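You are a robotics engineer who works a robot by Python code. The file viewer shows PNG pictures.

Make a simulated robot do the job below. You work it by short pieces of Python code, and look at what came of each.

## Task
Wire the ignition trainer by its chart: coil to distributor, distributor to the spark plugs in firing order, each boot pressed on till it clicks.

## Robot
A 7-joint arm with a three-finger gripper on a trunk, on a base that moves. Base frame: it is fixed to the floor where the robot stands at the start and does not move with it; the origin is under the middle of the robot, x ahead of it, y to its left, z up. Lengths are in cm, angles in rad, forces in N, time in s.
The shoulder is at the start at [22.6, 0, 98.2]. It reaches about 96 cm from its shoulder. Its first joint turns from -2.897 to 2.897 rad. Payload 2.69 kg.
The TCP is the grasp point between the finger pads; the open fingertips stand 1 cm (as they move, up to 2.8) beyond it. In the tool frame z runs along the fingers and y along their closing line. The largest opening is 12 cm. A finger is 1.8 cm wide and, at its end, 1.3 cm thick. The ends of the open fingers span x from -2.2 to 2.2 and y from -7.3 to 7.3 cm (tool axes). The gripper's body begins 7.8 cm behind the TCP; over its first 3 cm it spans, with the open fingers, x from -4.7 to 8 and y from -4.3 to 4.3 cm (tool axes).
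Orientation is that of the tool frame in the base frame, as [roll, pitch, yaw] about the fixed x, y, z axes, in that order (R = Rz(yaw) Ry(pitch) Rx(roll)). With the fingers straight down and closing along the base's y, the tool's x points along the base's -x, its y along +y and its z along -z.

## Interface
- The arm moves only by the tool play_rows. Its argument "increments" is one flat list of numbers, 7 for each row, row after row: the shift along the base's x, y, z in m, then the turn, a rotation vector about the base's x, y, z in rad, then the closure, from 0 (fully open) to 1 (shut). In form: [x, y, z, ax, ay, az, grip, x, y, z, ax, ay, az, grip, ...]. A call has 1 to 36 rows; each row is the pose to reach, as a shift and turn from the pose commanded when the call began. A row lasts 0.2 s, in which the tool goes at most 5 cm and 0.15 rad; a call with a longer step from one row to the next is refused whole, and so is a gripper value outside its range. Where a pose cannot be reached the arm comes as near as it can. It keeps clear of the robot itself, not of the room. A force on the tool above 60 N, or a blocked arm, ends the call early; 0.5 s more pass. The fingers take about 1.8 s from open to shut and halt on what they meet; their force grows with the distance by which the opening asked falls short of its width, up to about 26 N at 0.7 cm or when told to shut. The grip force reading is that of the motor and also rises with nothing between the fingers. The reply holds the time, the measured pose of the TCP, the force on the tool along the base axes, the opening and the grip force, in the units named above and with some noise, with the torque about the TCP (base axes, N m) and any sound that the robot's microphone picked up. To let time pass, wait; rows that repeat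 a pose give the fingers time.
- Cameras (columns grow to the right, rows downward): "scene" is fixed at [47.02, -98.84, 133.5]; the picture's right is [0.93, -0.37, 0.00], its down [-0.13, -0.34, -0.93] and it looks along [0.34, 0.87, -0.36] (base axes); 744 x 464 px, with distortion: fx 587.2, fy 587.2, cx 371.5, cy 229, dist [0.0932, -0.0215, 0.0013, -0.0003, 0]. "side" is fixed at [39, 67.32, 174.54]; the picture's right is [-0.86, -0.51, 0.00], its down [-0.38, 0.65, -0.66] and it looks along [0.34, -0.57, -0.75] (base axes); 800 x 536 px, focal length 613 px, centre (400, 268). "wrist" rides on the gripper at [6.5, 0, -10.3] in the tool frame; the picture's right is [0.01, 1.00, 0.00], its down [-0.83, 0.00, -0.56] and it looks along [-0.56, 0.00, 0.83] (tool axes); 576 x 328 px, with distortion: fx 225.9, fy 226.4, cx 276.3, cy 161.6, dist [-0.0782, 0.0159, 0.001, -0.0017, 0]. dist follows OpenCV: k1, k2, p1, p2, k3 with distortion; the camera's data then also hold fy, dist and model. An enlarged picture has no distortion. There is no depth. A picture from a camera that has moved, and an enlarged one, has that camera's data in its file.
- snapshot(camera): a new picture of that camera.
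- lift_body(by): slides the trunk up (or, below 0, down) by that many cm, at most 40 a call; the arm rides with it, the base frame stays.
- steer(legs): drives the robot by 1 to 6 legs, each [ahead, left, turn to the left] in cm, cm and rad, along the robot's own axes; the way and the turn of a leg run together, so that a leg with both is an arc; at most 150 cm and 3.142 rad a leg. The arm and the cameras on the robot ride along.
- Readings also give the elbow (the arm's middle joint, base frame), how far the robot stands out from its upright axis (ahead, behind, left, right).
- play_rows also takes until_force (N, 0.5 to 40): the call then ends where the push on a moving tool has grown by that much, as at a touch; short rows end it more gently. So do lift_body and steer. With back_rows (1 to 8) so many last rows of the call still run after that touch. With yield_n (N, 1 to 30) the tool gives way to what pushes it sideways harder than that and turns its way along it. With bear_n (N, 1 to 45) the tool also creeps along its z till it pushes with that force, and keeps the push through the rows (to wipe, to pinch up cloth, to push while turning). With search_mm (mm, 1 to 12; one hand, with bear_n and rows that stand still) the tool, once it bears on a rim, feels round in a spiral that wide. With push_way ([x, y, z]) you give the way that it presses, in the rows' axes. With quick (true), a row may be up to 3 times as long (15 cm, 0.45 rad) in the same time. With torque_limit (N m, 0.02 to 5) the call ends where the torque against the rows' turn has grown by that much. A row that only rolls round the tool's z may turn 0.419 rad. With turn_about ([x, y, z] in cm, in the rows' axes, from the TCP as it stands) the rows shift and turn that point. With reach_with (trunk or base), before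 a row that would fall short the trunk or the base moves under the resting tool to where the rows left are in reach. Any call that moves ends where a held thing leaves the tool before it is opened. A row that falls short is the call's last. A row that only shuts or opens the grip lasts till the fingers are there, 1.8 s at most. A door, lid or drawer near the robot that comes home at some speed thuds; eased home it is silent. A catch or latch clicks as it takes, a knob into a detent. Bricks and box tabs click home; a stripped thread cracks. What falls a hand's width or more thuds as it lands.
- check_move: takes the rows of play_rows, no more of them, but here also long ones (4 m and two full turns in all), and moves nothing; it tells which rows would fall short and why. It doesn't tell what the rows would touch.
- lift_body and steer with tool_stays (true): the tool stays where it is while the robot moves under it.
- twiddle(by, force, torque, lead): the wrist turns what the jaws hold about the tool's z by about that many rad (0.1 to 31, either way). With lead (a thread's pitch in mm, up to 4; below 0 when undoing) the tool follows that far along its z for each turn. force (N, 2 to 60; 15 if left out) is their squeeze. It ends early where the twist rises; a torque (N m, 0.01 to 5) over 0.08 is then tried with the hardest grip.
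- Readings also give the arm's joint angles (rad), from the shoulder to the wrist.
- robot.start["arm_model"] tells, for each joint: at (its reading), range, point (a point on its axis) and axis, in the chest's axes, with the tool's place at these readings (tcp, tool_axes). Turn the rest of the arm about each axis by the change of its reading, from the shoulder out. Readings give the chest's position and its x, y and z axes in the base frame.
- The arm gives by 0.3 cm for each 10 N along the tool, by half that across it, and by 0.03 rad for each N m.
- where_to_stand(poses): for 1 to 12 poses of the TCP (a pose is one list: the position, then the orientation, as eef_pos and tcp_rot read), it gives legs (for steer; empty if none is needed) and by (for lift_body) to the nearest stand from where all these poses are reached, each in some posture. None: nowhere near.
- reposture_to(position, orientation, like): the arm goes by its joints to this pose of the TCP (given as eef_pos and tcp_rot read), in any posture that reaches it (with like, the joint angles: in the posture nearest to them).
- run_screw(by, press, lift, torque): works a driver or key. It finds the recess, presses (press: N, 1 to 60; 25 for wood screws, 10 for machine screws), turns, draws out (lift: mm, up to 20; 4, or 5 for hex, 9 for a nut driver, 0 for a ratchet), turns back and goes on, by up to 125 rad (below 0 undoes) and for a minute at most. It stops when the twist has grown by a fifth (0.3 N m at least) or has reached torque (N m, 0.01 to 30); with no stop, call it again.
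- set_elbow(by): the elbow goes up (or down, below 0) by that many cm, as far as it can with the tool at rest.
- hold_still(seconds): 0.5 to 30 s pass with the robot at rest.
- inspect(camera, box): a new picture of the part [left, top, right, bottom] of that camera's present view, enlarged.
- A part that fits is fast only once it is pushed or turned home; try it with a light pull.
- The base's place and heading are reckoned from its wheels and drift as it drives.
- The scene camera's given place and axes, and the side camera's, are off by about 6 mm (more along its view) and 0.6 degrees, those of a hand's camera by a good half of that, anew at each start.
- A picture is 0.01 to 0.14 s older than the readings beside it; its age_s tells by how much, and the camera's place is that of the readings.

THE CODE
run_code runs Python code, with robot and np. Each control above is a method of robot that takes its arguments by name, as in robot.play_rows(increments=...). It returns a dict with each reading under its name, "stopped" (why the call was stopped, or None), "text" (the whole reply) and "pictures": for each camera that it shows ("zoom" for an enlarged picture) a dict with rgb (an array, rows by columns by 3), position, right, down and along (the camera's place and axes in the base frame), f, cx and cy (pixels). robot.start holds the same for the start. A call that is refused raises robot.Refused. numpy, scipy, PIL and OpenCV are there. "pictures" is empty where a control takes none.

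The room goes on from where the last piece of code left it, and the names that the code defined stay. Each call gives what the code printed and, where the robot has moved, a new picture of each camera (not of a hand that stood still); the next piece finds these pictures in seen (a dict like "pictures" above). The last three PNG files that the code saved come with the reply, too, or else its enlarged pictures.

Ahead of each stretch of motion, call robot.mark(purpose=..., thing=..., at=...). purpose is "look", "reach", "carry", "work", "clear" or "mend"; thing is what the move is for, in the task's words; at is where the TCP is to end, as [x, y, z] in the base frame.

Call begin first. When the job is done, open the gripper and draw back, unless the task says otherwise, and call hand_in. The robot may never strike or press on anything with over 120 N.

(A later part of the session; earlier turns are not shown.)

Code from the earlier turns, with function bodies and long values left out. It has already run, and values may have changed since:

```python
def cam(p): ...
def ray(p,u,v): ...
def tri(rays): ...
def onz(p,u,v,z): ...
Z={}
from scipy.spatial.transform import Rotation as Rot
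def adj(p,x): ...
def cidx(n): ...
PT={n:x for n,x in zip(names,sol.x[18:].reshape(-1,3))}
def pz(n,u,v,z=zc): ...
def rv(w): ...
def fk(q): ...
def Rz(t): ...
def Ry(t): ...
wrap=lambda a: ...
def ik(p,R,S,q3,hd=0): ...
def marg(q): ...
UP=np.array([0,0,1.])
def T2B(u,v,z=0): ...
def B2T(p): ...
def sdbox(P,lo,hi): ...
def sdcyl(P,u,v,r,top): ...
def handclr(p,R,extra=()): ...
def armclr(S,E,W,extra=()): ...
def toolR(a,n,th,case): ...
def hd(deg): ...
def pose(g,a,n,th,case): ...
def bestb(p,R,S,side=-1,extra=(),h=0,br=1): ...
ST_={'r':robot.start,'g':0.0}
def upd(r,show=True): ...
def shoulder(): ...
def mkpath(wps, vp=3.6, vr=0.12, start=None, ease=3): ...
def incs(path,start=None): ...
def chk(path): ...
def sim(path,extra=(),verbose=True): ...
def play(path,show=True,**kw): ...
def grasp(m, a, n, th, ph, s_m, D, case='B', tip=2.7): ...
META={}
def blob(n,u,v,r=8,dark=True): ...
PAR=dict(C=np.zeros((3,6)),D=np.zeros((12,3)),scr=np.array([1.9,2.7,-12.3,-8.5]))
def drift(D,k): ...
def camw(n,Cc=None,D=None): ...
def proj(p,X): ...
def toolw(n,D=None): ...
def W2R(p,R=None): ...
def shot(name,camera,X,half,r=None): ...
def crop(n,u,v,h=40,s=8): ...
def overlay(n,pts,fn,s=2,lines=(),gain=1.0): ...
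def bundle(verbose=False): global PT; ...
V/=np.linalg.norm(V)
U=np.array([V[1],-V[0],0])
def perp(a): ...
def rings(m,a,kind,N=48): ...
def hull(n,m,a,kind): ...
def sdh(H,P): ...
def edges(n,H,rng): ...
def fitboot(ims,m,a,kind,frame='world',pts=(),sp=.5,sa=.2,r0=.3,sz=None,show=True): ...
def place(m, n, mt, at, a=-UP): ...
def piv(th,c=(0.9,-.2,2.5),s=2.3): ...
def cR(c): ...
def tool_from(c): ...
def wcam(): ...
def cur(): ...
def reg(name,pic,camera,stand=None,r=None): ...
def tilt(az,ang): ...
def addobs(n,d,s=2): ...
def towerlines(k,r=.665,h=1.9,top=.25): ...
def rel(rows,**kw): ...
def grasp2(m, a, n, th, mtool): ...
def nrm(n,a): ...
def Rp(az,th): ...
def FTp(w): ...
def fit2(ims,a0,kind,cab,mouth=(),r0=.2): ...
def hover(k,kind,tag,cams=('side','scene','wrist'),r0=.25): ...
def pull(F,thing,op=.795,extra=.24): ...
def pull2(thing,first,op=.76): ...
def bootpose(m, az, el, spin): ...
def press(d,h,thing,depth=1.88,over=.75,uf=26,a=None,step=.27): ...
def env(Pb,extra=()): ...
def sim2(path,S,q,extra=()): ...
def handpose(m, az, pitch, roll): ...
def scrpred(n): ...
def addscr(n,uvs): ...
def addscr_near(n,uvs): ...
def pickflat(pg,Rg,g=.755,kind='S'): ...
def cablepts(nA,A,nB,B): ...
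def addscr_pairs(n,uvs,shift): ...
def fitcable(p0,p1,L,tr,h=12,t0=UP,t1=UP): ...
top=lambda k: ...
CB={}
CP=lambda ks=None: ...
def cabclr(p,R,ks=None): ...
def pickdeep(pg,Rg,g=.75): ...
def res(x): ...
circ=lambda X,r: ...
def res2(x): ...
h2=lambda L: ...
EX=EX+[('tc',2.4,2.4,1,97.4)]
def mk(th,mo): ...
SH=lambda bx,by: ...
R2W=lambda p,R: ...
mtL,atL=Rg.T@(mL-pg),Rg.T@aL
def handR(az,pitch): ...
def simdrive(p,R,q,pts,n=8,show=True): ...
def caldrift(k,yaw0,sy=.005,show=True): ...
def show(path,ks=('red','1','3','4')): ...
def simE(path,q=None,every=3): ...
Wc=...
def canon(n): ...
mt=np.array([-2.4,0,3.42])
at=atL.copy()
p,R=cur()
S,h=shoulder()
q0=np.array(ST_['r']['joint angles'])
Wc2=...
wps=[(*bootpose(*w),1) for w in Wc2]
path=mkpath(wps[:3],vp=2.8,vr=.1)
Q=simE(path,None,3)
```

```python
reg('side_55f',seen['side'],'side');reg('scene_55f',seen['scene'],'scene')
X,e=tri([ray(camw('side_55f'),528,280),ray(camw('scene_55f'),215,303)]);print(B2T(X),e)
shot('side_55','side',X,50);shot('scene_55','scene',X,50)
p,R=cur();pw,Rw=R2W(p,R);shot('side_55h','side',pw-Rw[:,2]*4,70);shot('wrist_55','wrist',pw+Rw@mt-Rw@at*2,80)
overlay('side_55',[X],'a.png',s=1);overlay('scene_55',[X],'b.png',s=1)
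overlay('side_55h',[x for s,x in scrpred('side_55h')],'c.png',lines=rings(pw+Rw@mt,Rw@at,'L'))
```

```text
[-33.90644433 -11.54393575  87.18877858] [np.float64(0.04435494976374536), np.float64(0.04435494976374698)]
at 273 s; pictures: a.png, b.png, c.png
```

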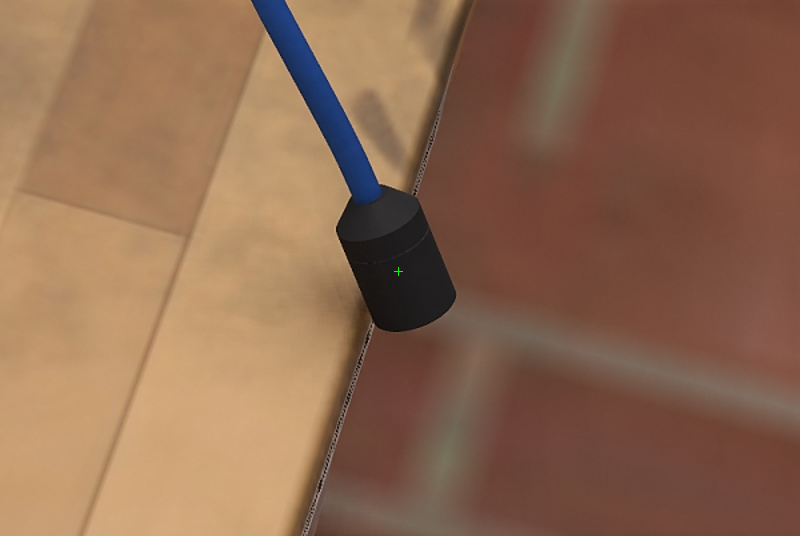

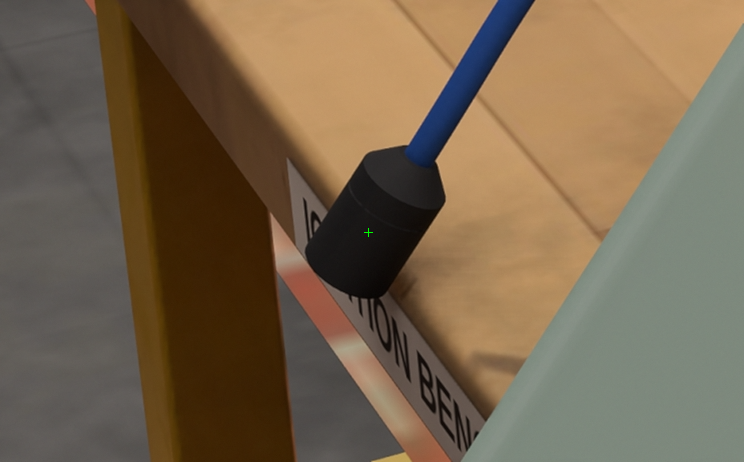

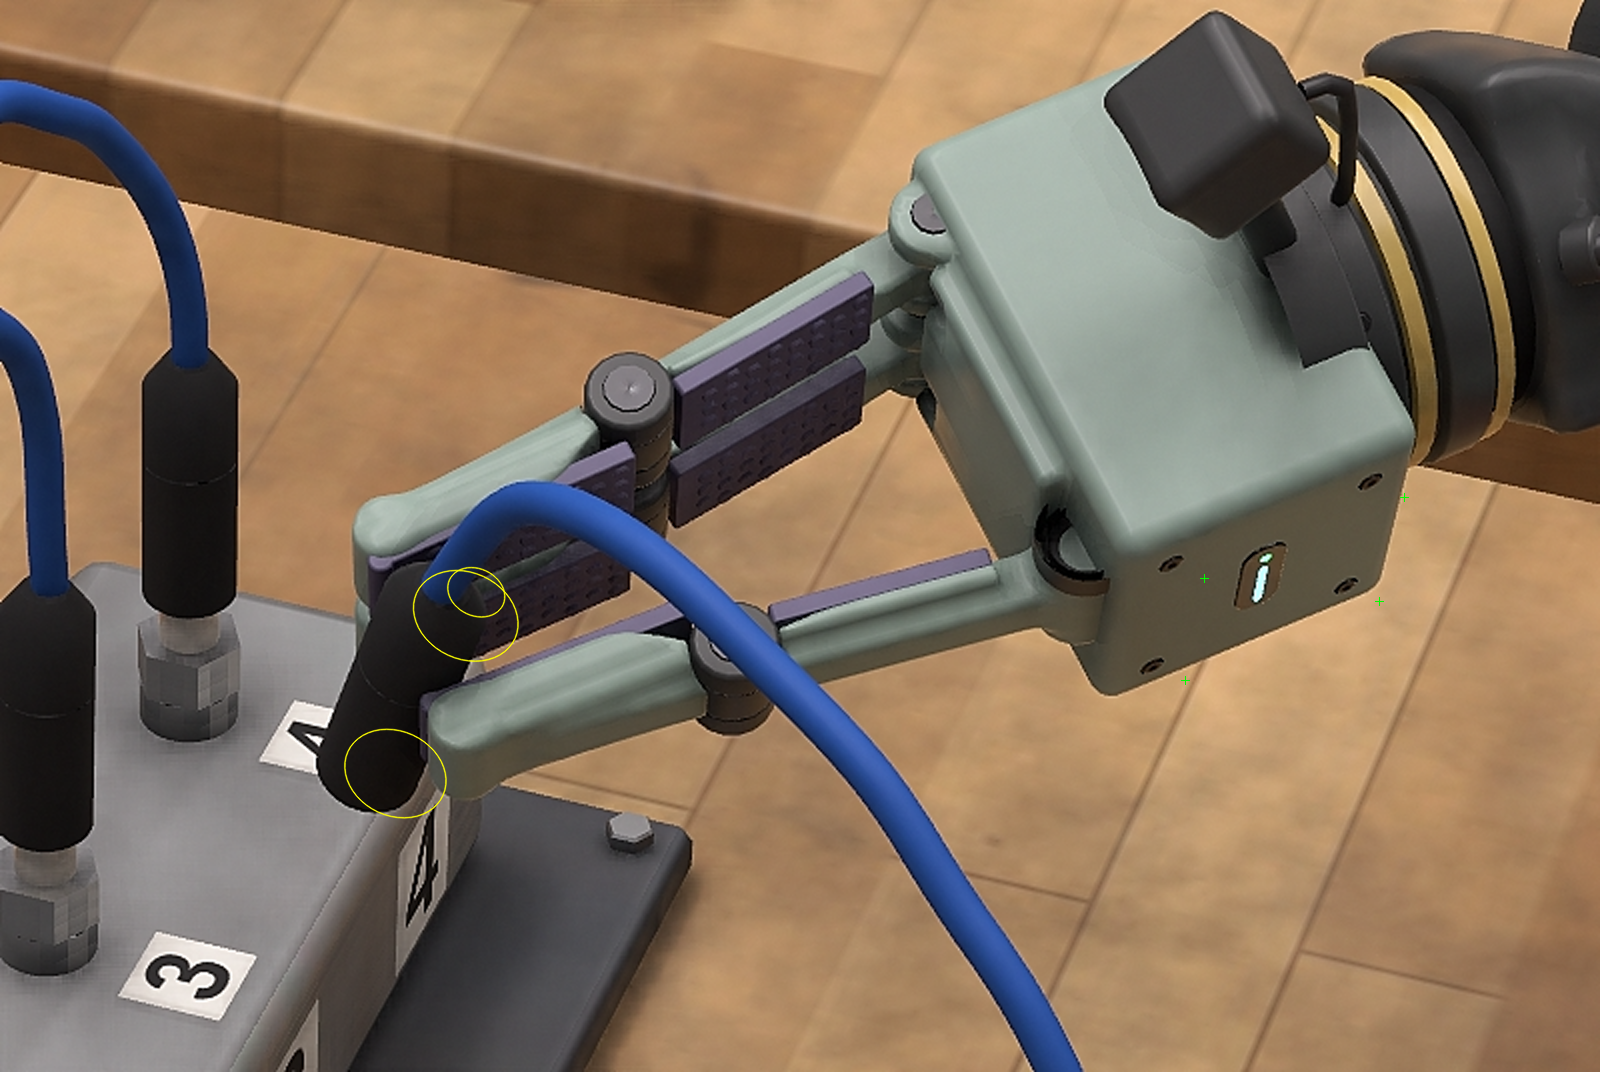

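```python
addscr_pairs('side_55h',h2([(1170,563),(1371,482),(1152,666),(1346,586)]),(-16.5,-7.5))
caldrift(7,.012,.01)
reg('wrist_55f',robot.snapshot(camera='wrist')['pictures']['wrist'],'wrist')
shot('wrist_55t','wrist',PT['T1'],70)
pw,Rw=toolw('wrist_55')
L=[];
for k in('T1','Tb','Tm','Tc'):L+=rings(PT[k]-UP*1.87,-UP,'S')
overlay('wrist_55t',[],'a.png',lines=L,gain=1.3)
overlay('wrist_55',[PT['P2']],'b.png',lines=towerlines('P2',.57,4.2,1.1)+rings(pw+Rw@mt,Rw@at,'L')+rings(PT['P1']-UP*3.1,-UP,'L'),gain=1.3)
m,a=fitboot(['side_55h','wrist_55'],pw+Rw@mt,Rw@at,'L');print((Rw.T@(m-pw)).round(2),(Rw.T@a).round(3))
```

```text
[1.14843008 1.26897146 0.01499888] [ 0.   1.2 -0.7  0.9  0.8  0.3  0.7  0.2  0.8  0.2  0.7  0.1  0.   1.1 -0.3  0.9 -0.1  1.  -0.2  0.9  0.3]
   side_55h 52 edge pts, rms cm 0.019
   wrist_55 37 edge pts, rms cm 0.046
  mouth [ 84.09 -17.4  101.46] axis [ 0.333 -0.179 -0.926]
[-2.44  0.01  3.34] [-0.966  0.012  0.257]
at 278 s; pictures: a.png, b.png, fit.png
```

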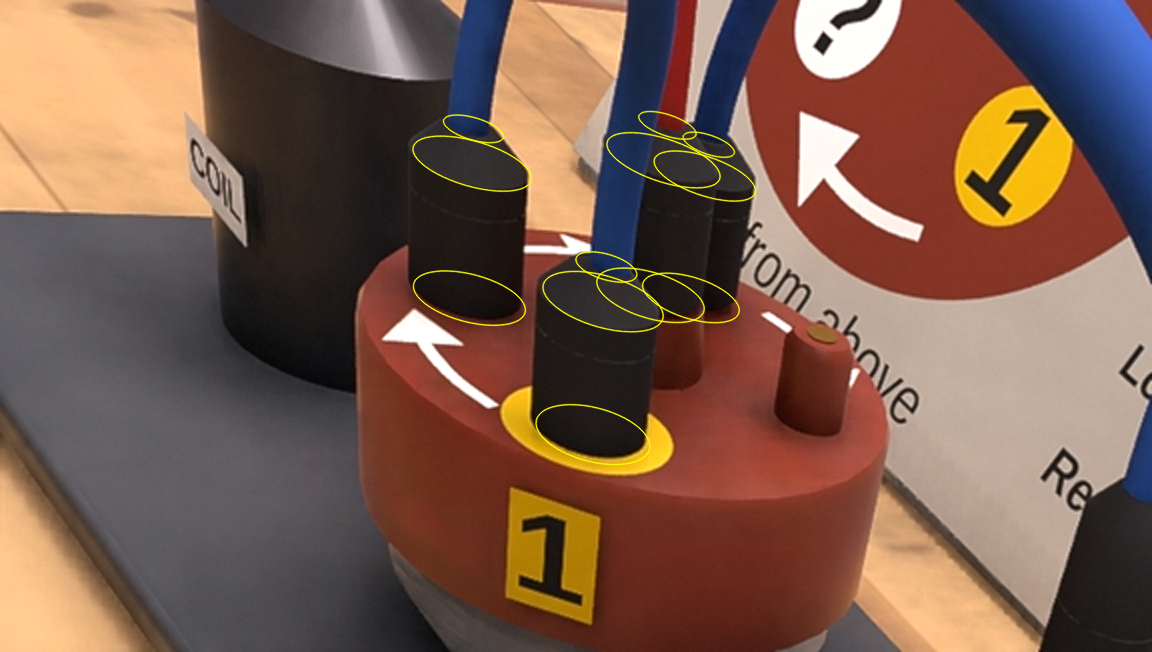

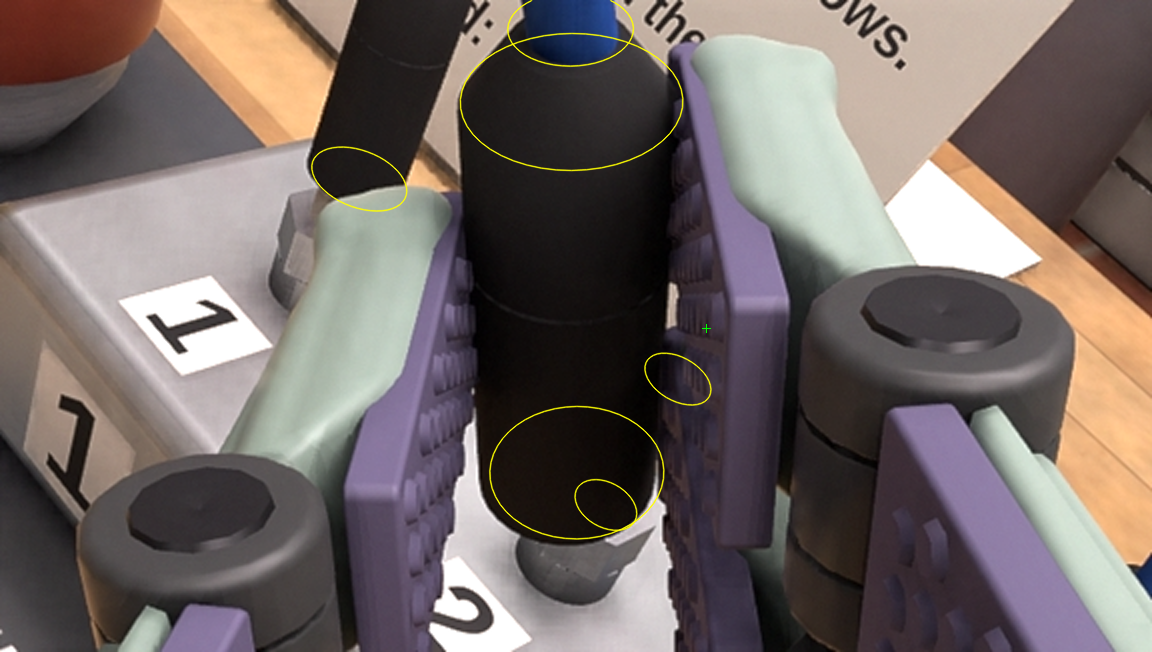

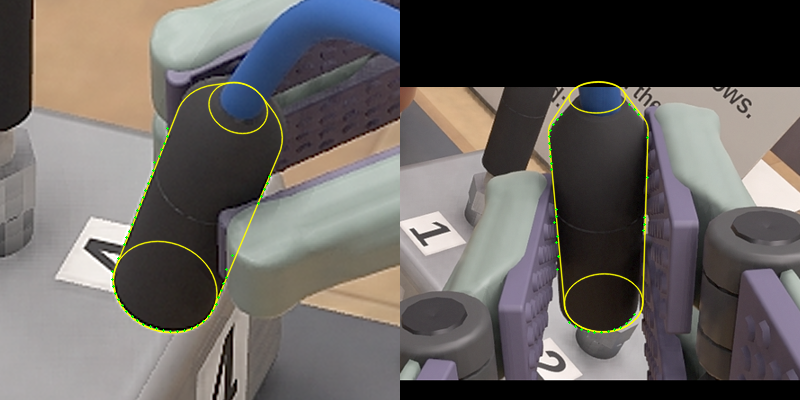

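```python
mt=np.array([-2.44,-.03,3.36]);at=np.array([-.962,0,.275]);at/=np.linalg.norm(at)
Wc3=[(T2B(-5.5,-23.7,101.9),141,75,-101),(T2B(-2,-22.3,100),136,80,-102),(PT['P2']+UP*.7,135,83,-103)]
wps=[(*bootpose(*w),1) for w in Wc3]
path=mkpath(wps,vp=1.4,vr=.06);Q=simE(path,None,3);show(path);print(chk(path))
robot.mark(purpose='carry',thing='long boot of the plug 2 lead to plug 2',at=[float(x) for x in wps[-1][0]])
r=play(path+[path[-1]])
m,a,mt_,at_=hover('P2','L','_56')
```

```text
11 rows; margin (0.34, 6) hand (np.float64(4.3), 'b3', 10) arm (np.float64(2.2), 'table', 10) max dq 0.09 q end [ 1.32  0.82 -0.83  2.22 -1.67  1.21 -0.32]
[[  1.53   0.9   -0.83   2.16  -1.22   1.26  -0.81   0.41  41.7  -38.09  81.81   8.2 ]
 [  1.5    0.91  -0.83   2.19  -1.33   1.21  -0.62   0.38  42.82 -38.28  82.3    7.8 ]
 [  1.41   0.86  -0.83   2.22  -1.54   1.2   -0.42   0.34  45.36 -36.77  80.9    4.9 ]
 [  1.33   0.82  -0.83   2.22  -1.67   1.21  -0.33   0.35  47.36 -35.29  79.78   2.4 ]]
[6.6, 6.3, 5.7, 4.8, 3.9, 3.4, 3.3, 3.5, 3.1, 2.6, 2.5]
[(10.3, 'b3'), (10.1, 'b3'), (9.7, 'b3'), (9.0, 'b3'), (8.1, 'b3'), (7.0, 'b3'), (5.8, 'b3'), (4.6, 'b3'), (3.7, 'b3'), (3.1, 'b3'), (2.9, 'b3')]
['every row is in reach']
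{'clock': 286.1, 'stopped': None, 'eef_pos': [87.78, -15.86, 102.03], 'tcp_rot': [2.677, -1.292, 1.153], 'ft_force': [-0.5, -0.9, -1.2], 'moment': [-0.02, -0.02, -0.03], 'width': 1.69, 'finger_force': 25.7, 'joint angles': [1.447, 0.949, -0.995, 2.213, -1.602, 1.047, -0.312], 'elbow': [44.86, -38.46, 82.93]}
  >> ["joints allow a turn about the tool's z of: [3.316, -2.618]"]
   side_56 35 edge pts, rms cm 0.015
   scene_56 13 edge pts, rms cm 0.041
   wrist_56 39 edge pts, rms cm 0.021
  mouth [ 91.25 -13.02  98.79] axis [ 0.112 -0.043 -0.993]
off [0.09 0.08 0.73] tool [-2.36 -0.09  3.22] [-0.954 -0.016  0.3  ]
at 286 s; pictures: scene, wrist, side, fit.png, a.png
```

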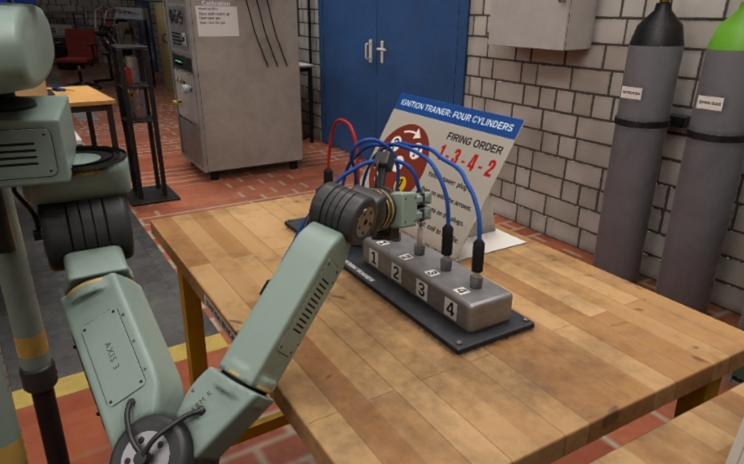

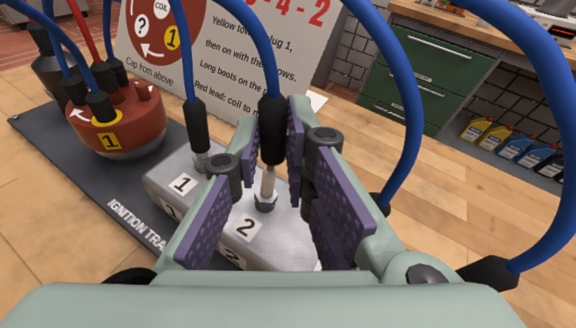

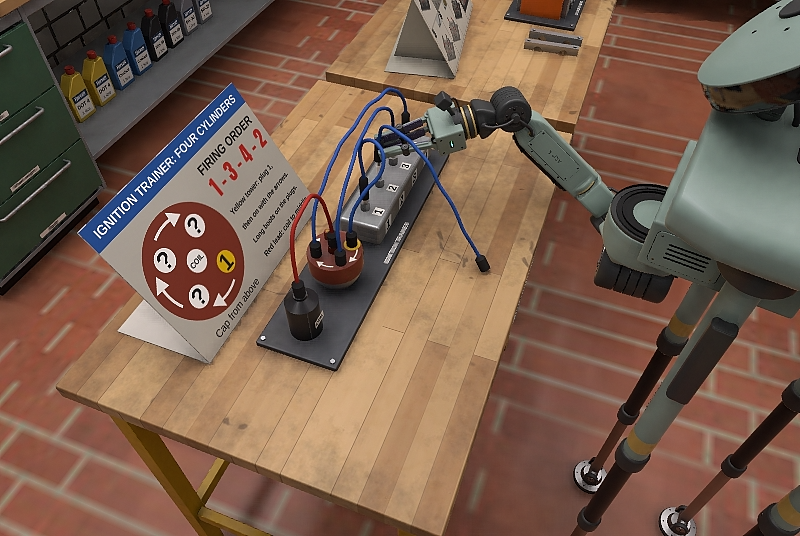

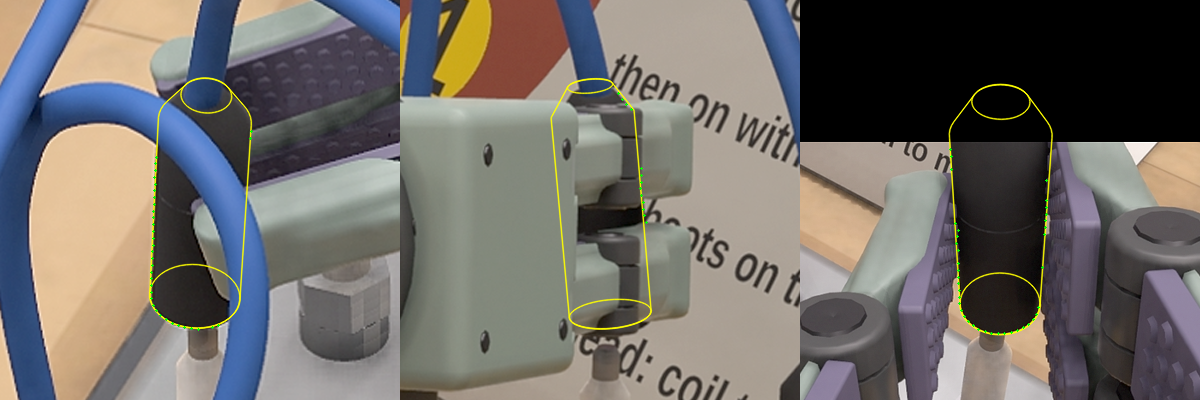

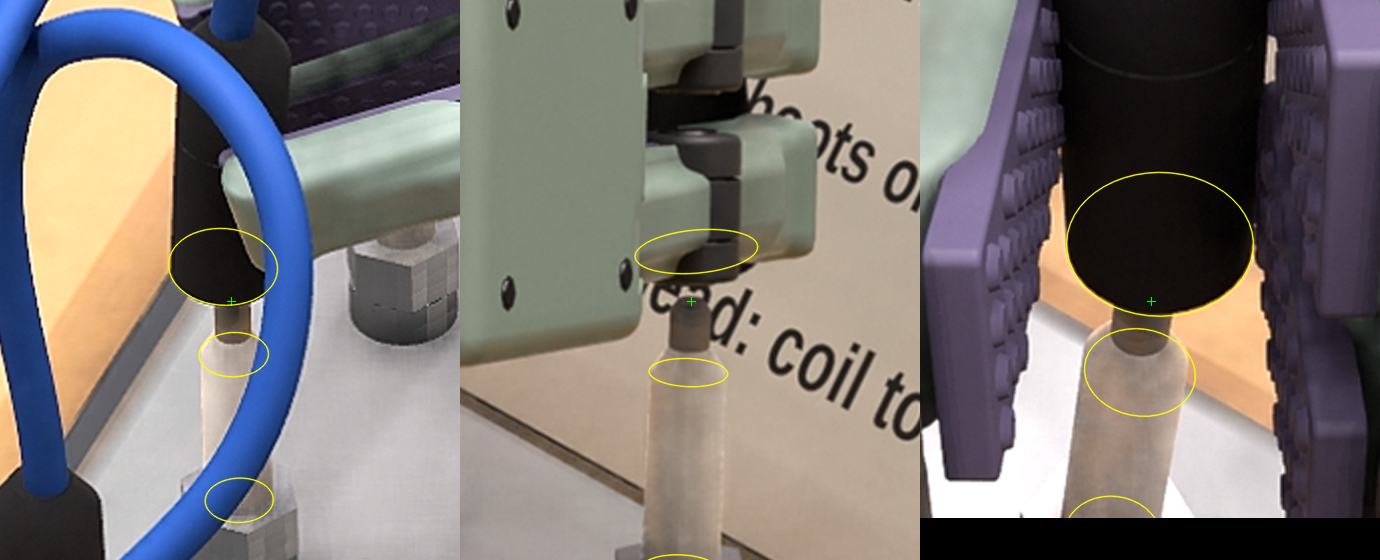

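```python
mt=mt_.copy();at=at_.copy()
p,R=cur();Rd,td=drift(PAR['D'],7);aR=Rd.T@a
R2=rv(np.cross(aR,-UP))@R;d=np.array([-.09,-.08,0]);p2=p+d+R@mt-R2@mt
pth=[(p2-UP*k,R2,1) for k in np.linspace(.15,3.85,8)];Q=simE(pth,None,7)
S,h=shoulder();E=min(ik(*pth[-1][:2],S,Q[-1][2],h),key=lambda t:np.abs(t[0]-Q[-1]).sum())[1]
cl=armclr(S+[1.3,.6,0],E+[1.6,.7,0],pth[-1][0]-23.5*R2[:,2]+[1.5,1,0],EX);print(cl)
if cl[0]>1.0:
    r=press(d,.73,'long boot of the plug 2 lead onto plug 2',3.1,over=1.2,uf=18,a=aR);print('snap' in r['text'])
```

```text
8 rows; margin (0.38, 3) hand (np.float64(2.9), 'b3', 7) arm (np.float64(3.0), 'table', 7) max dq 0.02 q end [ 1.42  0.86 -1.    2.19 -1.63  1.14 -0.28]
[[  1.43   1.01  -1.     2.17  -1.55   1.08  -0.21   0.39  45.31 -39.51  85.02   5.6 ]
 [  1.42   0.86  -1.     2.19  -1.63   1.14  -0.28   0.38  45.17 -36.55  80.54   3.  ]]
(np.float64(1.8), 'table')
{'clock': 290.5, 'stopped': "stopped in row 19: the force on the tool changed by as much as was asked; the commanded pose now lies on the row's line, as far along as the tool got", 'eef_pos': [87.92, -16.11, 98.29], 'tcp_rot': [3.076, -1.282, 0.773], 'ft_force': [-0.4, 0.6, 3.7], 'moment': [0.06, -0.07, 0.04], 'width': 1.69, 'finger_force': 25.3, 'joint angles': [1.47, 0.906, -1.047, 2.187, -1.588, 1.079, -0.298], 'elbow': [43.88, -37.68, 81.55]}
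  >> ["joints allow a turn about the tool's z of: [3.316, -2.618]", 'heard: snap', "stopped in row 19: the force on the tool changed by as much as was asked; the commanded pose now lies on the row's line, as far along as the tool got"]
sank 3.74 of 3.83
True
at 290 s; pictures: scene, wrist, side
```

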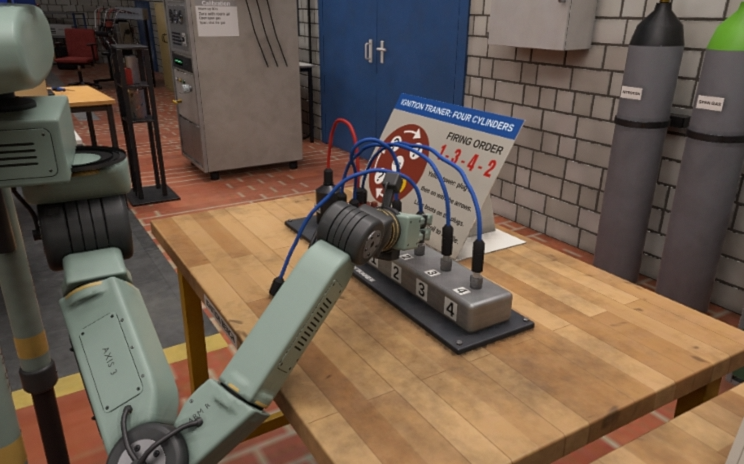

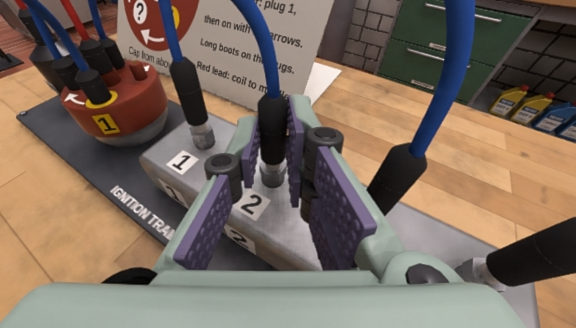

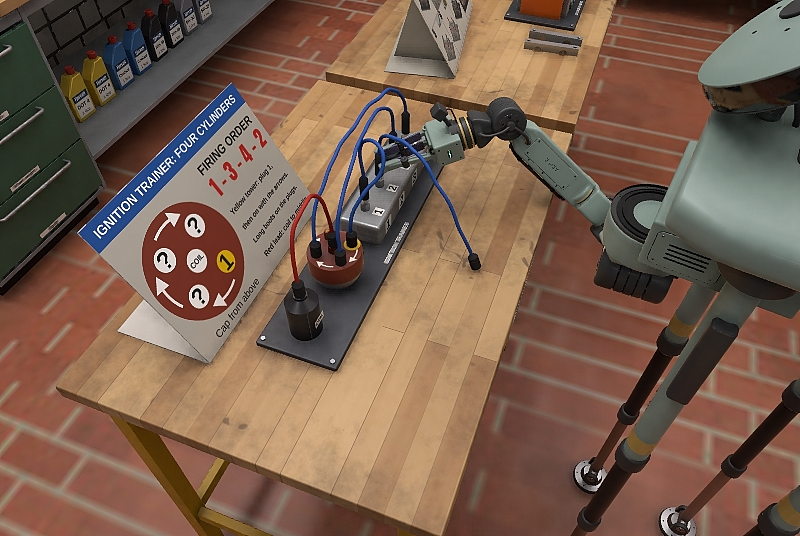

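```python
print(pull2('long boot of the plug 2 lead',.45,op=.76))
reg('side_57f',robot.snapshot(camera='side')['pictures']['side'],'side');reg('scene_57f',robot.snapshot(camera='scene')['pictures']['scene'],'scene')
X,e=tri([ray(camw('side_57f'),474,262),ray(camw('scene_57f'),276,287)]);print(B2T(X),e)
shot('side_57','side',X,50);shot('scene_57','scene',X,50)
overlay('side_57',[X],'a.png',s=1);overlay('scene_57',[X],'b.png',s=1)
```

```text
{'clock': 291.3, 'stopped': None, 'eef_pos': [88.0, -16.04, 98.43], 'tcp_rot': [3.11, -1.257, 0.739], 'ft_force': [-4.0, 0.7, -7.7], 'moment': [-0.13, 0.16, 0.1], 'width': 1.69, 'finger_force': 25.9, 'joint angles': [1.459, 0.932, -1.042, 2.183, -1.587, 1.093, -0.271], 'elbow': [44.13, -38.09, 82.31]}
  >> ['mean force: [-4.37, 0.51, -6.8]', "joints allow a turn about the tool's z of: [3.316, -2.618]"]
{'clock': 292.2, 'stopped': None, 'eef_pos': [87.86, -16.13, 98.2], 'tcp_rot': [3.079, -1.264, 0.769], 'ft_force': [-0.2, 0.5, -0.1], 'moment': [0.0, 0.0, 0.02], 'width': 2.84, 'finger_force': 0.0, 'joint angles': [1.466, 0.922, -1.047, 2.187, -1.593, 1.087, -0.283], 'elbow': [44.19, -38.12, 81.86]}
  >> ['mean force: [0.1, 0.37, -0.2]', "joints allow a turn about the tool's z of: [3.316, -2.618]"]
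True
[-23.31343778 -11.97208632  87.56105163] [np.float64(0.05792999422782653), np.float64(0.05792999422784252)]
at 292 s; pictures: scene, wrist, side, a.png, b.png
```

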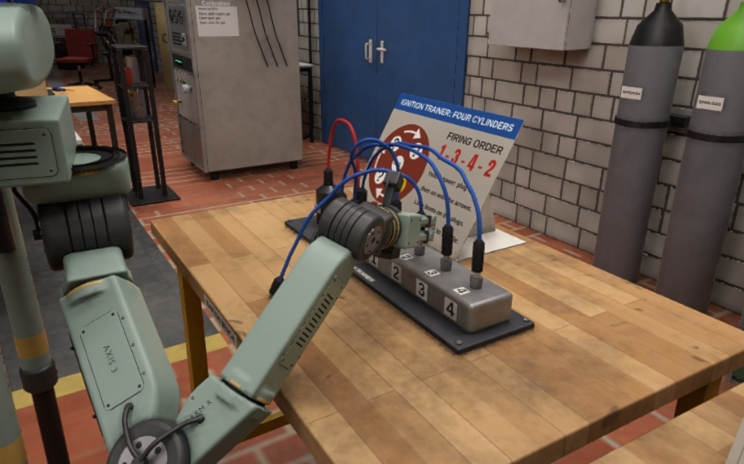

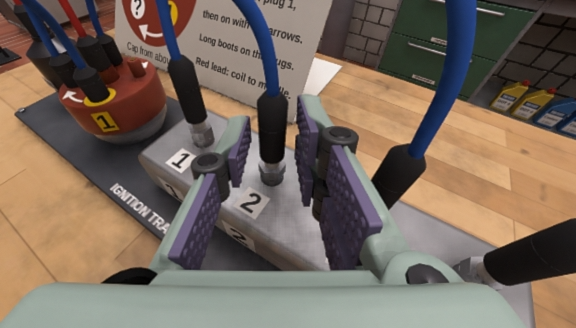

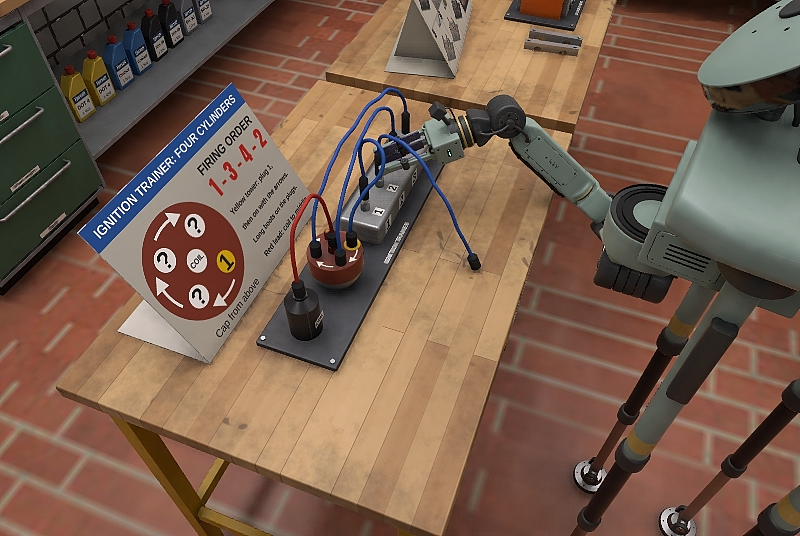

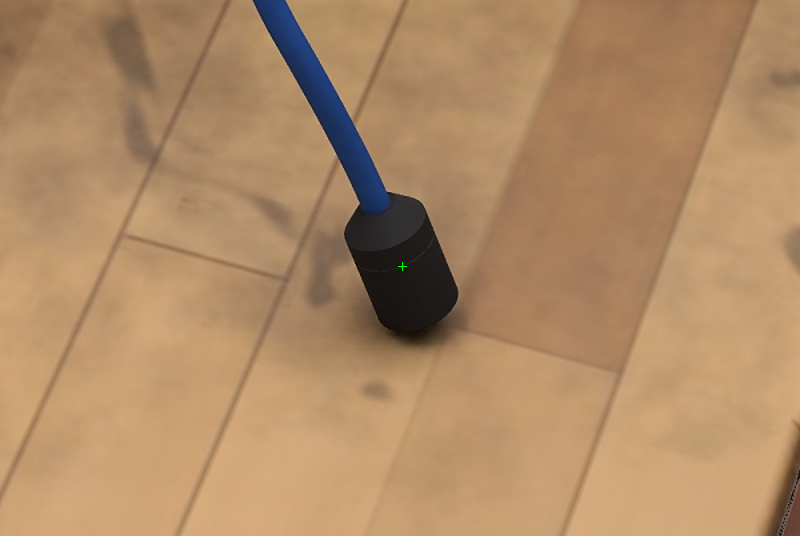

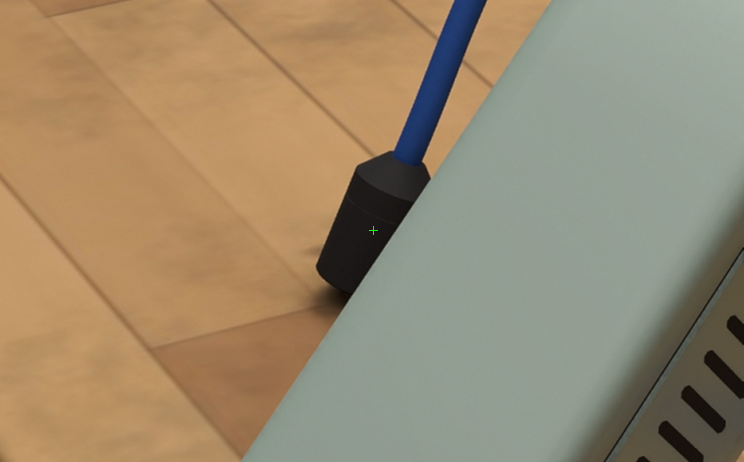

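```python
a0=-(np.cos(np.radians(58))*hd(-22)+np.sin(np.radians(58))*UP)
mS,aS=fit2(['side_57','scene_57'],a0,'S',{'side_57':(375,205),'scene_57':(408,160)})
t_=-aS;azS=np.degrees(np.arctan2(t_@V,t_@U));elS=np.degrees(np.arcsin(t_[2]));print(azS,elS)
S_=shoulder()[0];print(S_)
for th in(25,35,45):
    mt,at=mk(th,(-1.9,0,3.15));o_=[]
    for sp in(0,20,40,50,60,70,80,90):
        p_,R_=bootpose(mS,azS,elS,sp);b=bestb(p_,R_,S_,-1,EX);o_.append((sp,round(float(b[0]),2),float(handclr(*R2W(p_,R_),EX)[0])) if b is not None else None)
    print(th,o_)
```

```text
side_57 71 edge pts, rms cm 0.018
   scene_57 43 edge pts, rms cm 0.024
  mouth [66.11 -7.63 86.34] axis [-0.424 -0.021 -0.905]
  T [-23.83 -11.99  86.34] tool [-14.84 -20.92  -8.62] [-0.958 -0.282 -0.045]
-6.590923274520395 64.85451770910333
[ 38.429  -8.609 102.49 ]
25 [None, None, None, None, (60, 0.09, 2.6), (70, 0.2, 2.1), (80, 0.31, 1.5), (90, 0.41, 1.0)]
35 [None, None, None, (50, 0.02, 3.8), (60, 0.11, 3.4), (70, 0.21, 2.9), (80, 0.31, 2.4), (90, 0.4, 2.0)]
45 [None, None, None, (50, 0.07, 4.4), (60, 0.15, 4.0), (70, 0.23, 3.6), (80, 0.31, 3.2), (90, 0.39, 2.8)]
at 292 s; pictures: fit.png
```

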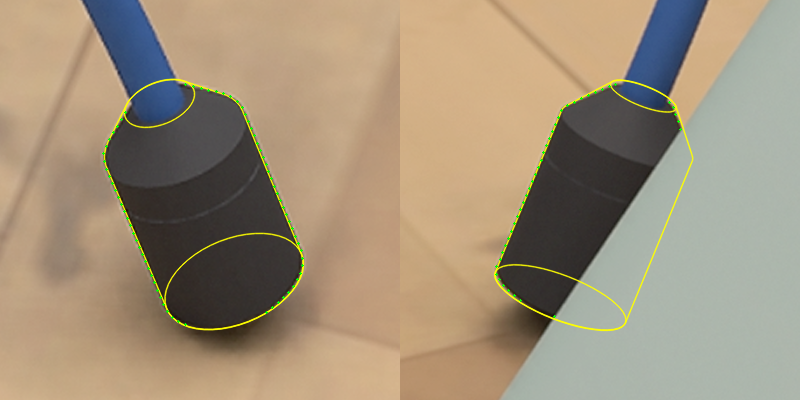

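```python
for n in Z:
    if n in META and (n.startswith('scene') ) and not n.startswith('_'):
        pw,Rw=toolw(n);zt_=Rw[:,2]@np.array([U,V,UP]).T;xt_=Rw[:,0]@np.array([U,V,UP]).T
        print(n,B2T(pw).round(0),'z az %.0f pitch %.0f | x az %.0f'%(np.degrees(np.arctan2(zt_[1],zt_[0])),-np.degrees(np.arcsin(zt_[2])),np.degrees(np.arctan2(xt_[1],xt_[0]))),round(Z[n]['f']))
```

```text
scene_d [-45.  41. 100.] z az 142 pitch 90 | x az 171 2714
scene_p [-45.  41. 100.] z az 142 pitch 90 | x az 171 1814
scene_a [-45.  41. 100.] z az 142 pitch 90 | x az 171 1814
scene_b [-45.  41. 100.] z az 142 pitch 90 | x az 171 2758
scene_h [-45.  41. 100.] z az 142 pitch 90 | x az 171 1617
scene_r [-45.  41. 100.] z az 142 pitch 90 | x az 171 2182
scene_c [-45.  41. 100.] z az 142 pitch 90 | x az 171 1514
scene0 [-45.  41. 100.] z az 142 pitch 90 | x az 171 587
scene_t [-45.  41. 100.] z az 142 pitch 90 | x az 171 1178
scene_h1 [-30.  30. 105.] z az 89 pitch 90 | x az 170 2282
scene_2 [ 11. -54.  95.] z az -82 pitch 49 | x az 78 3136
scene_2h [ 11. -54.  95.] z az -82 pitch 49 | x az 78 3493
scene_3 [ 11. -54.  89.] z az -80 pitch 48 | x az 76 3542
scene_5 [ 11. -54.  95.] z az -80 pitch 48 | x az 76 3545
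scene_6 [  6. -36. 121.] z az 42 pitch 45 | x az 43 587
scene_6b [  6. -36. 121.] z az 42 pitch 45 | x az 43 3534
scene_7 [  6. -36. 121.] z az 42 pitch 45 | x az 43 3534
scene_8 [ -7. -27. 121.] z az 42 pitch 45 | x az 43 3504
scene_9 [ -2.  -2. 101.] z az 52 pitch 21 | x az 56 3527
scene_9f [ -2.  -2. 101.] z az 52 pitch 21 | x az 56 587
scene_11f [-1. -2. 98.] z az 69 pitch 20 | x az 71 587
scene_12 [-1. -2. 98.] z az 69 pitch 20 | x az 71 3523
scene_13 [-1. 21. 92.] z az 5 pitch 29 | x az -27 3523
scene_17 [ -2.  13. 102.] z az 15 pitch 35 | x az 19 3486
scene_18 [ -2.  13. 100.] z az 15 pitch 34 | x az 20 3527
scene_19 [ -1.  13. 100.] z az 15 pitch 35 | x az 19 3527
scene_20 [ -2.  13. 100.] z az 15 pitch 34 | x az 20 3527
scene_21 [ -2.  13. 100.] z az 15 pitch 35 | x az 19 3482
scene_22 [-22. -12.  93.] z az 111 pitch 71 | x az -92 3482
scene_23 [-23. -12.  89.] z az 111 pitch 72 | x az -92 3482
scene_24 [ -2. -13. 102.] z az -15 pitch 18 | x az -15 3523
scene_24f [ -2. -13. 102.] z az -15 pitch 18 | x az -15 587
scene_24b [ -2. -13. 102.] z az -15 pitch 18 | x az -15 3534
scene_25 [ -2. -13.  98.] z az -15 pitch 16 | x az -13 3527
scene_26 [ -2. -13.  98.] z az -15 pitch 17 | x az -12 3534
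scene_27 [-12. -33.  93.] z az -9 pitch 19 | x az 40 3537
scene_28 [ -8. -34.  91.] z az -9 pitch 18 | x az 44 3538
scene_29 [ -8. -34.  91.] z az -9 pitch 18 | x az 44 3538
scene_30 [ -5.  -3. 100.] z az 12 pitch 15 | x az 11 3523
scene_31 [-5. -3. 97.] z az 13 pitch 13 | x az 11 3523
scene_32 [-26.  25.  95.] z az 117 pitch 79 | x az -91 3534
scene_32h [-26.  25.  95.] z az 117 pitch 79 | x az -91 3534
scene_34 [ -5.   3. 100.] z az -7 pitch 8 | x az -3 3479
scene_35 [-4.  3. 97.] z az -7 pitch 8 | x az -2 3530
scene_35f [-4.  3. 97.] z az -7 pitch 8 | x az -2 587
scene_36 [-29. -22.  97.] z az 44 pitch 84 | x az 45 3530
scene_36h [-29. -22.  97.] z az 44 pitch 84 | x az 45 3527
scene_37 [-28. -22.  90.] z az 45 pitch 84 | x az 45 3534
scene_38 [ -2. -29. 102.] z az 16 pitch 27 | x az 16 3479
scene_39 [ -2. -30.  98.] z az 16 pitch 25 | x az 16 3527
scene_40 [-15. -54.  93.] z az -65 pitch 71 | x az 91 3569
scene_41 [-15. -54.  89.] z az -64 pitch 71 | x az 91 3569
scene_42 [ -2. -38. 102.] z az 26 pitch 17 | x az 28 3527
scene_43 [ -2. -38.  98.] z az 26 pitch 16 | x az 29 3479
scene_44 [ -2. -38.  98.] z az 26 pitch 16 | x az 29 1679
scene_45 [-17.  -1.  95.] z az 122 pitch 85 | x az -63 3479
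scene_46 [-17.  -0.  90.] z az 119 pitch 86 | x az -61 3527
scene_47h [-14.   1.  97.] z az -75 pitch 74 | x az -67 3527
scene_47f [-14.   1.  97.] z az -75 pitch 74 | x az -67 587
scene_48 [  3.   4. 100.] z az -119 pitch 36 | x az -115 3479
scene_49 [ 3.  4. 97.] z az -119 pitch 36 | x az -116 3523
scene_50 [ 4.  4. 98.] z az -119 pitch 36 | x az -116 1983
scene_52 [-21.  33.  95.] z az -158 pitch 72 | x az -2 3490
scene_53 [-23.  32.  89.] z az -157 pitch 72 | x az -1 3534
scene_54 [-19.  -9. 108.] z az 75 pitch 48 | x az 92 2716
scene_55f [-10. -26. 104.] z az 41 pitch 12 | x az 105 587
scene_55 [-10. -26. 104.] z az 41 pitch 12 | x az 105 4382
scene_56 [ -2. -23. 102.] z az 30 pitch 14 | x az 57 3523
scene_57f [ -2. -23.  98.] z az 32 pitch 18 | x az 35 587
scene_57 [ -2. -23.  98.] z az 32 pitch 18 | x az 35 4376
at 292 s; pictures: none, as the robot has not moved
```

```python
from scipy.optimize import minimize
# quasi-static rod in trainer coordinates: N segment frames, first and last clamped by the boots
class Rod:
    def __init__(s,p0,L,N=18,gj=.8,w=3e-4,tipw=0):
        s.p0=np.array(p0,float);s.L=L;s.N=N;s.ds=L/N;s.gj=gj;s.w=w;s.tipw=tipw
        s.k=np.zeros((N+1,3))   # joint rotation vectors (body frame), z = tangent
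    def fk(s,k):
        M=Rot.from_rotvec(k).as_matrix();R=np.eye(3);Rs=[]
        for m in M:R=R@m;Rs.append(R)
        Rs=np.array(Rs);P=np.vstack([s.p0,s.p0+np.cumsum(Rs[:-1,:,2]*s.ds,0)]);return P,Rs
    def cost(s,x,p1,R1,obs,sph):
        k=x.reshape(-1,3);P,Rs=s.fk(k);wt=np.ones(s.N+1)/s.ds;wt[[0,-1]]*=2;K=np.array([1,1,s.gj])
        E=.5*np.sum(wt[:,None]*K*k*k);F=np.zeros_like(P);T=np.zeros(3)
        ww=np.full(s.N+1,s.w*s.ds);ww[-1]+=s.tipw*s.w;E+=ww@P[:,2];F[:,2]+=ww
        if p1 is not None:
            d=P[-1]-p1;E+=.5*.3*d@d;F[-1]+=.3*d;e=Rot.from_matrix(Rs[-1]@R1.T).as_rotvec();E+=.5*6*e@e;T=6*e
        Pm=np.r_[P,(P[1:]+P[:-1])/2];Fm=np.zeros_like(Pm)
        for O,rr in((obs,None),(sph,1)):
            if O is None:continue
            D=Pm[:,None]-O[None,:,:3];dn=np.linalg.norm(D,axis=2);pen=(O[None,:,3]+.35)-dn;j=pen.argmax(1);i=np.arange(len(Pm));pp=np.maximum(pen[i,j],0)
            E+=.5*.03*pp@pp;Fm-=.03*(pp/dn[i,j])[:,None]*D[i,j]
        pz_=np.maximum(88.6-Pm[:,2],0);E+=.5*.03*pz_@pz_;Fm[:,2]-=.03*pz_
        F+=Fm[:len(P)];F[1:]+=Fm[len(P):]/2;F[:-1]+=Fm[len(P):]/2
        cF=np.cumsum(F[::-1],0)[::-1];cM=np.cumsum(np.cross(P,F)[::-1],0)[::-1];Mw=cM-np.cross(P,cF)+T
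        Mb=np.einsum('nij,ni->nj',Rs,Mw);th=np.linalg.norm(k,axis=1)[:,None]+1e-9
        g=Mb+(1-np.cos(th))/th**2*np.cross(k,Mb)+(th-np.sin(th))/th**3*np.cross(k,np.cross(k,Mb))
        return E,(g+wt[:,None]*K*k).ravel()
    def solve(s,p1=None,R1=None,obs=None,sph=None):
        o=minimize(s.cost,s.k.ravel(),args=(p1,R1,obs,sph),jac=True,method='L-BFGS-B',options=dict(maxiter=400,ftol=1e-12,gtol=1e-6));s.k=o.x.reshape(-1,3);s.P,s.Rs=s.fk(s.k);return s.P
    def init(s,az):
        s.k[:]=0;s.k[:10]=np.array([-np.sin(np.radians(az)),np.cos(np.radians(az)),0])*.27
import time;t0=time.time()
for w in(2e-4,4e-4,7e-4):
    rd=Rod((0,-21.5,100.2),38,w=w,tipw=8);rd.init(158);P=rd.solve();print(w,P[-1].round(1),P[:,2].max().round(1),np.degrees(np.arcsin(rd.Rs[-1][2,2])).round(),time.time()-t0)
reg('side_58f',robot.snapshot(camera='side')['pictures']['side'],'side')
tr2=cablepts('side_58f',[(470,250),(455,215),(440,185),(420,158),(400,138)],'scene_57f',[(279,278),(290,252),(300,228),(318,202),(340,183),(365,171),(385,170)]);print(tr2, B2T(mS-aS*3.25))
overlay('scene_35f',[],'a.png')
```

```text
0.0002 [ 26.2 -32.1  91.8] 107.1 -51.0 0.042516469955444336
0.0004 [-25.8 -11.1  88.5] 105.9 -50.0 0.09736752510070801
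0.0007 [-27.6 -10.3  88.2] 105.0 -34.0 0.12920045852661133
[[-22.2 -12.1  90.4   0. ]
 [-18.6 -12.6  97.9   0. ]
 [-15.  -13.9 102.9   0. ]
 [-10.5 -15.8 106.2   0. ]
 [ -5.7 -18.4 107.5   0. ]] [-22.46307535 -12.15015401  89.28416241]
at 292 s; pictures: a.png
```

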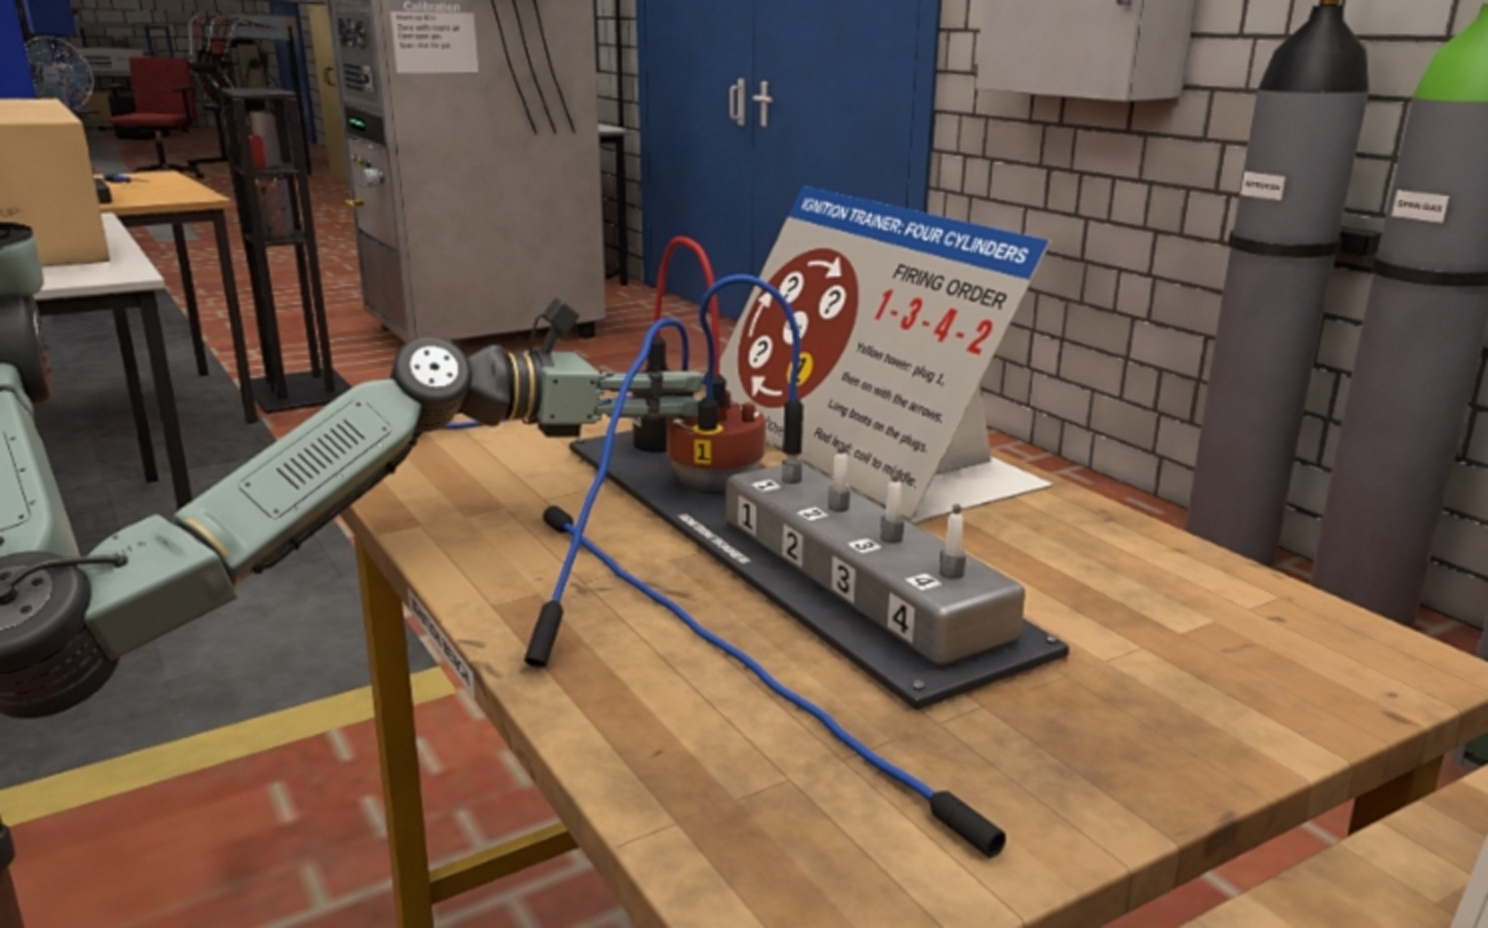

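```python
for w,tw in((1.6e-4,10),(2e-4,10),(2.4e-4,10),(2e-4,16),(1.6e-4,16)):
    rd=Rod((0,-21.5,100.2),38,w=w,tipw=tw);rd.init(158);rd.k[:]*=.9
    P=rd.solve();print(w,tw,np.hypot(P[-1,0],P[-1,1]+21.5).round(1),P[-1,2].round(1),P[:,2].max().round(1),np.degrees(np.arcsin(rd.Rs[-1][2,2])).round())
Rz_=lambda d:Rot.from_rotvec([0,0,np.radians(d)]).as_matrix()
def Uframe(A):  # end frame of an untwisted U whose free end lies at azimuth A
    return Rot.from_rotvec(np.array([-np.sin(np.radians(A)),np.cos(np.radians(A)),0])*np.pi).as_matrix()
for gj in(.1,.3,.8):
    rd=Rod((0,-13.95,100.2),32,gj=gj,w=2e-4);rd.init(248)
    for f in np.linspace(0,1,12):
        A=248-146*f;rr=21*(1-f)+11.8*f
        P=rd.solve(np.array([rr*np.cos(np.radians(A)),-13.95+rr*np.sin(np.radians(A)),90+7.4*min(1,2*f)]),Rz_(17*f)@Uframe(248))
    print(gj,P[::-2].round(1).tolist())
print(B2T(CB['1'])[::8].round(1).tolist())
```

```text
0.00016 10 29.9 96.1 108.1 -42.0
0.0002 10 27.2 89.9 106.8 -56.0
0.00024 10 26.6 88.6 106.4 -58.0
0.0002 16 26.3 88.6 106.6 -59.0
0.00016 16 27.3 90.7 107.0 -56.0
0.1 [[-2.5, -2.4, 97.4], [-2.6, -2.1, 100.9], [-2.8, -2.0, 104.5], [-2.7, -2.8, 107.9], [-2.2, -5.0, 110.7], [-1.4, -8.2, 111.6], [-0.6, -11.4, 110.2], [-0.1, -13.3, 107.2], [0.0, -13.9, 103.8], [0.0, -14.0, 100.2]]
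0.3 [[-2.5, -2.4, 97.4], [-2.8, -2.2, 100.9], [-3.2, -2.2, 104.4], [-3.3, -3.0, 107.9], [-2.8, -5.2, 110.6], [-1.8, -8.4, 111.6], [-0.7, -11.4, 110.2], [-0.0, -13.2, 107.2], [0.1, -13.9, 103.8], [0.0, -14.0, 100.2]]
0.8 [[-2.5, -2.4, 97.4], [-3.2, -2.6, 100.9], [-4.3, -3.0, 104.2], [-5.0, -4.1, 107.5], [-4.5, -6.1, 110.4], [-2.9, -9.0, 111.5], [-1.0, -11.6, 110.2], [0.1, -13.2, 107.2], [0.2, -13.8, 103.7], [0.0, -14.0, 100.2]]
[[-2.4, -2.4, 97.4], [-2.7, -3.7, 102.1], [-4.2, -5.7, 104.7], [-6.0, -7.7, 107.0], [-6.3, -9.1, 109.5], [-4.4, -11.0, 110.8], [-1.1, -12.6, 109.7], [0.3, -13.6, 106.0], [0.2, -13.9, 102.1]]
at 292 s; pictures: none, as the robot has not moved
```

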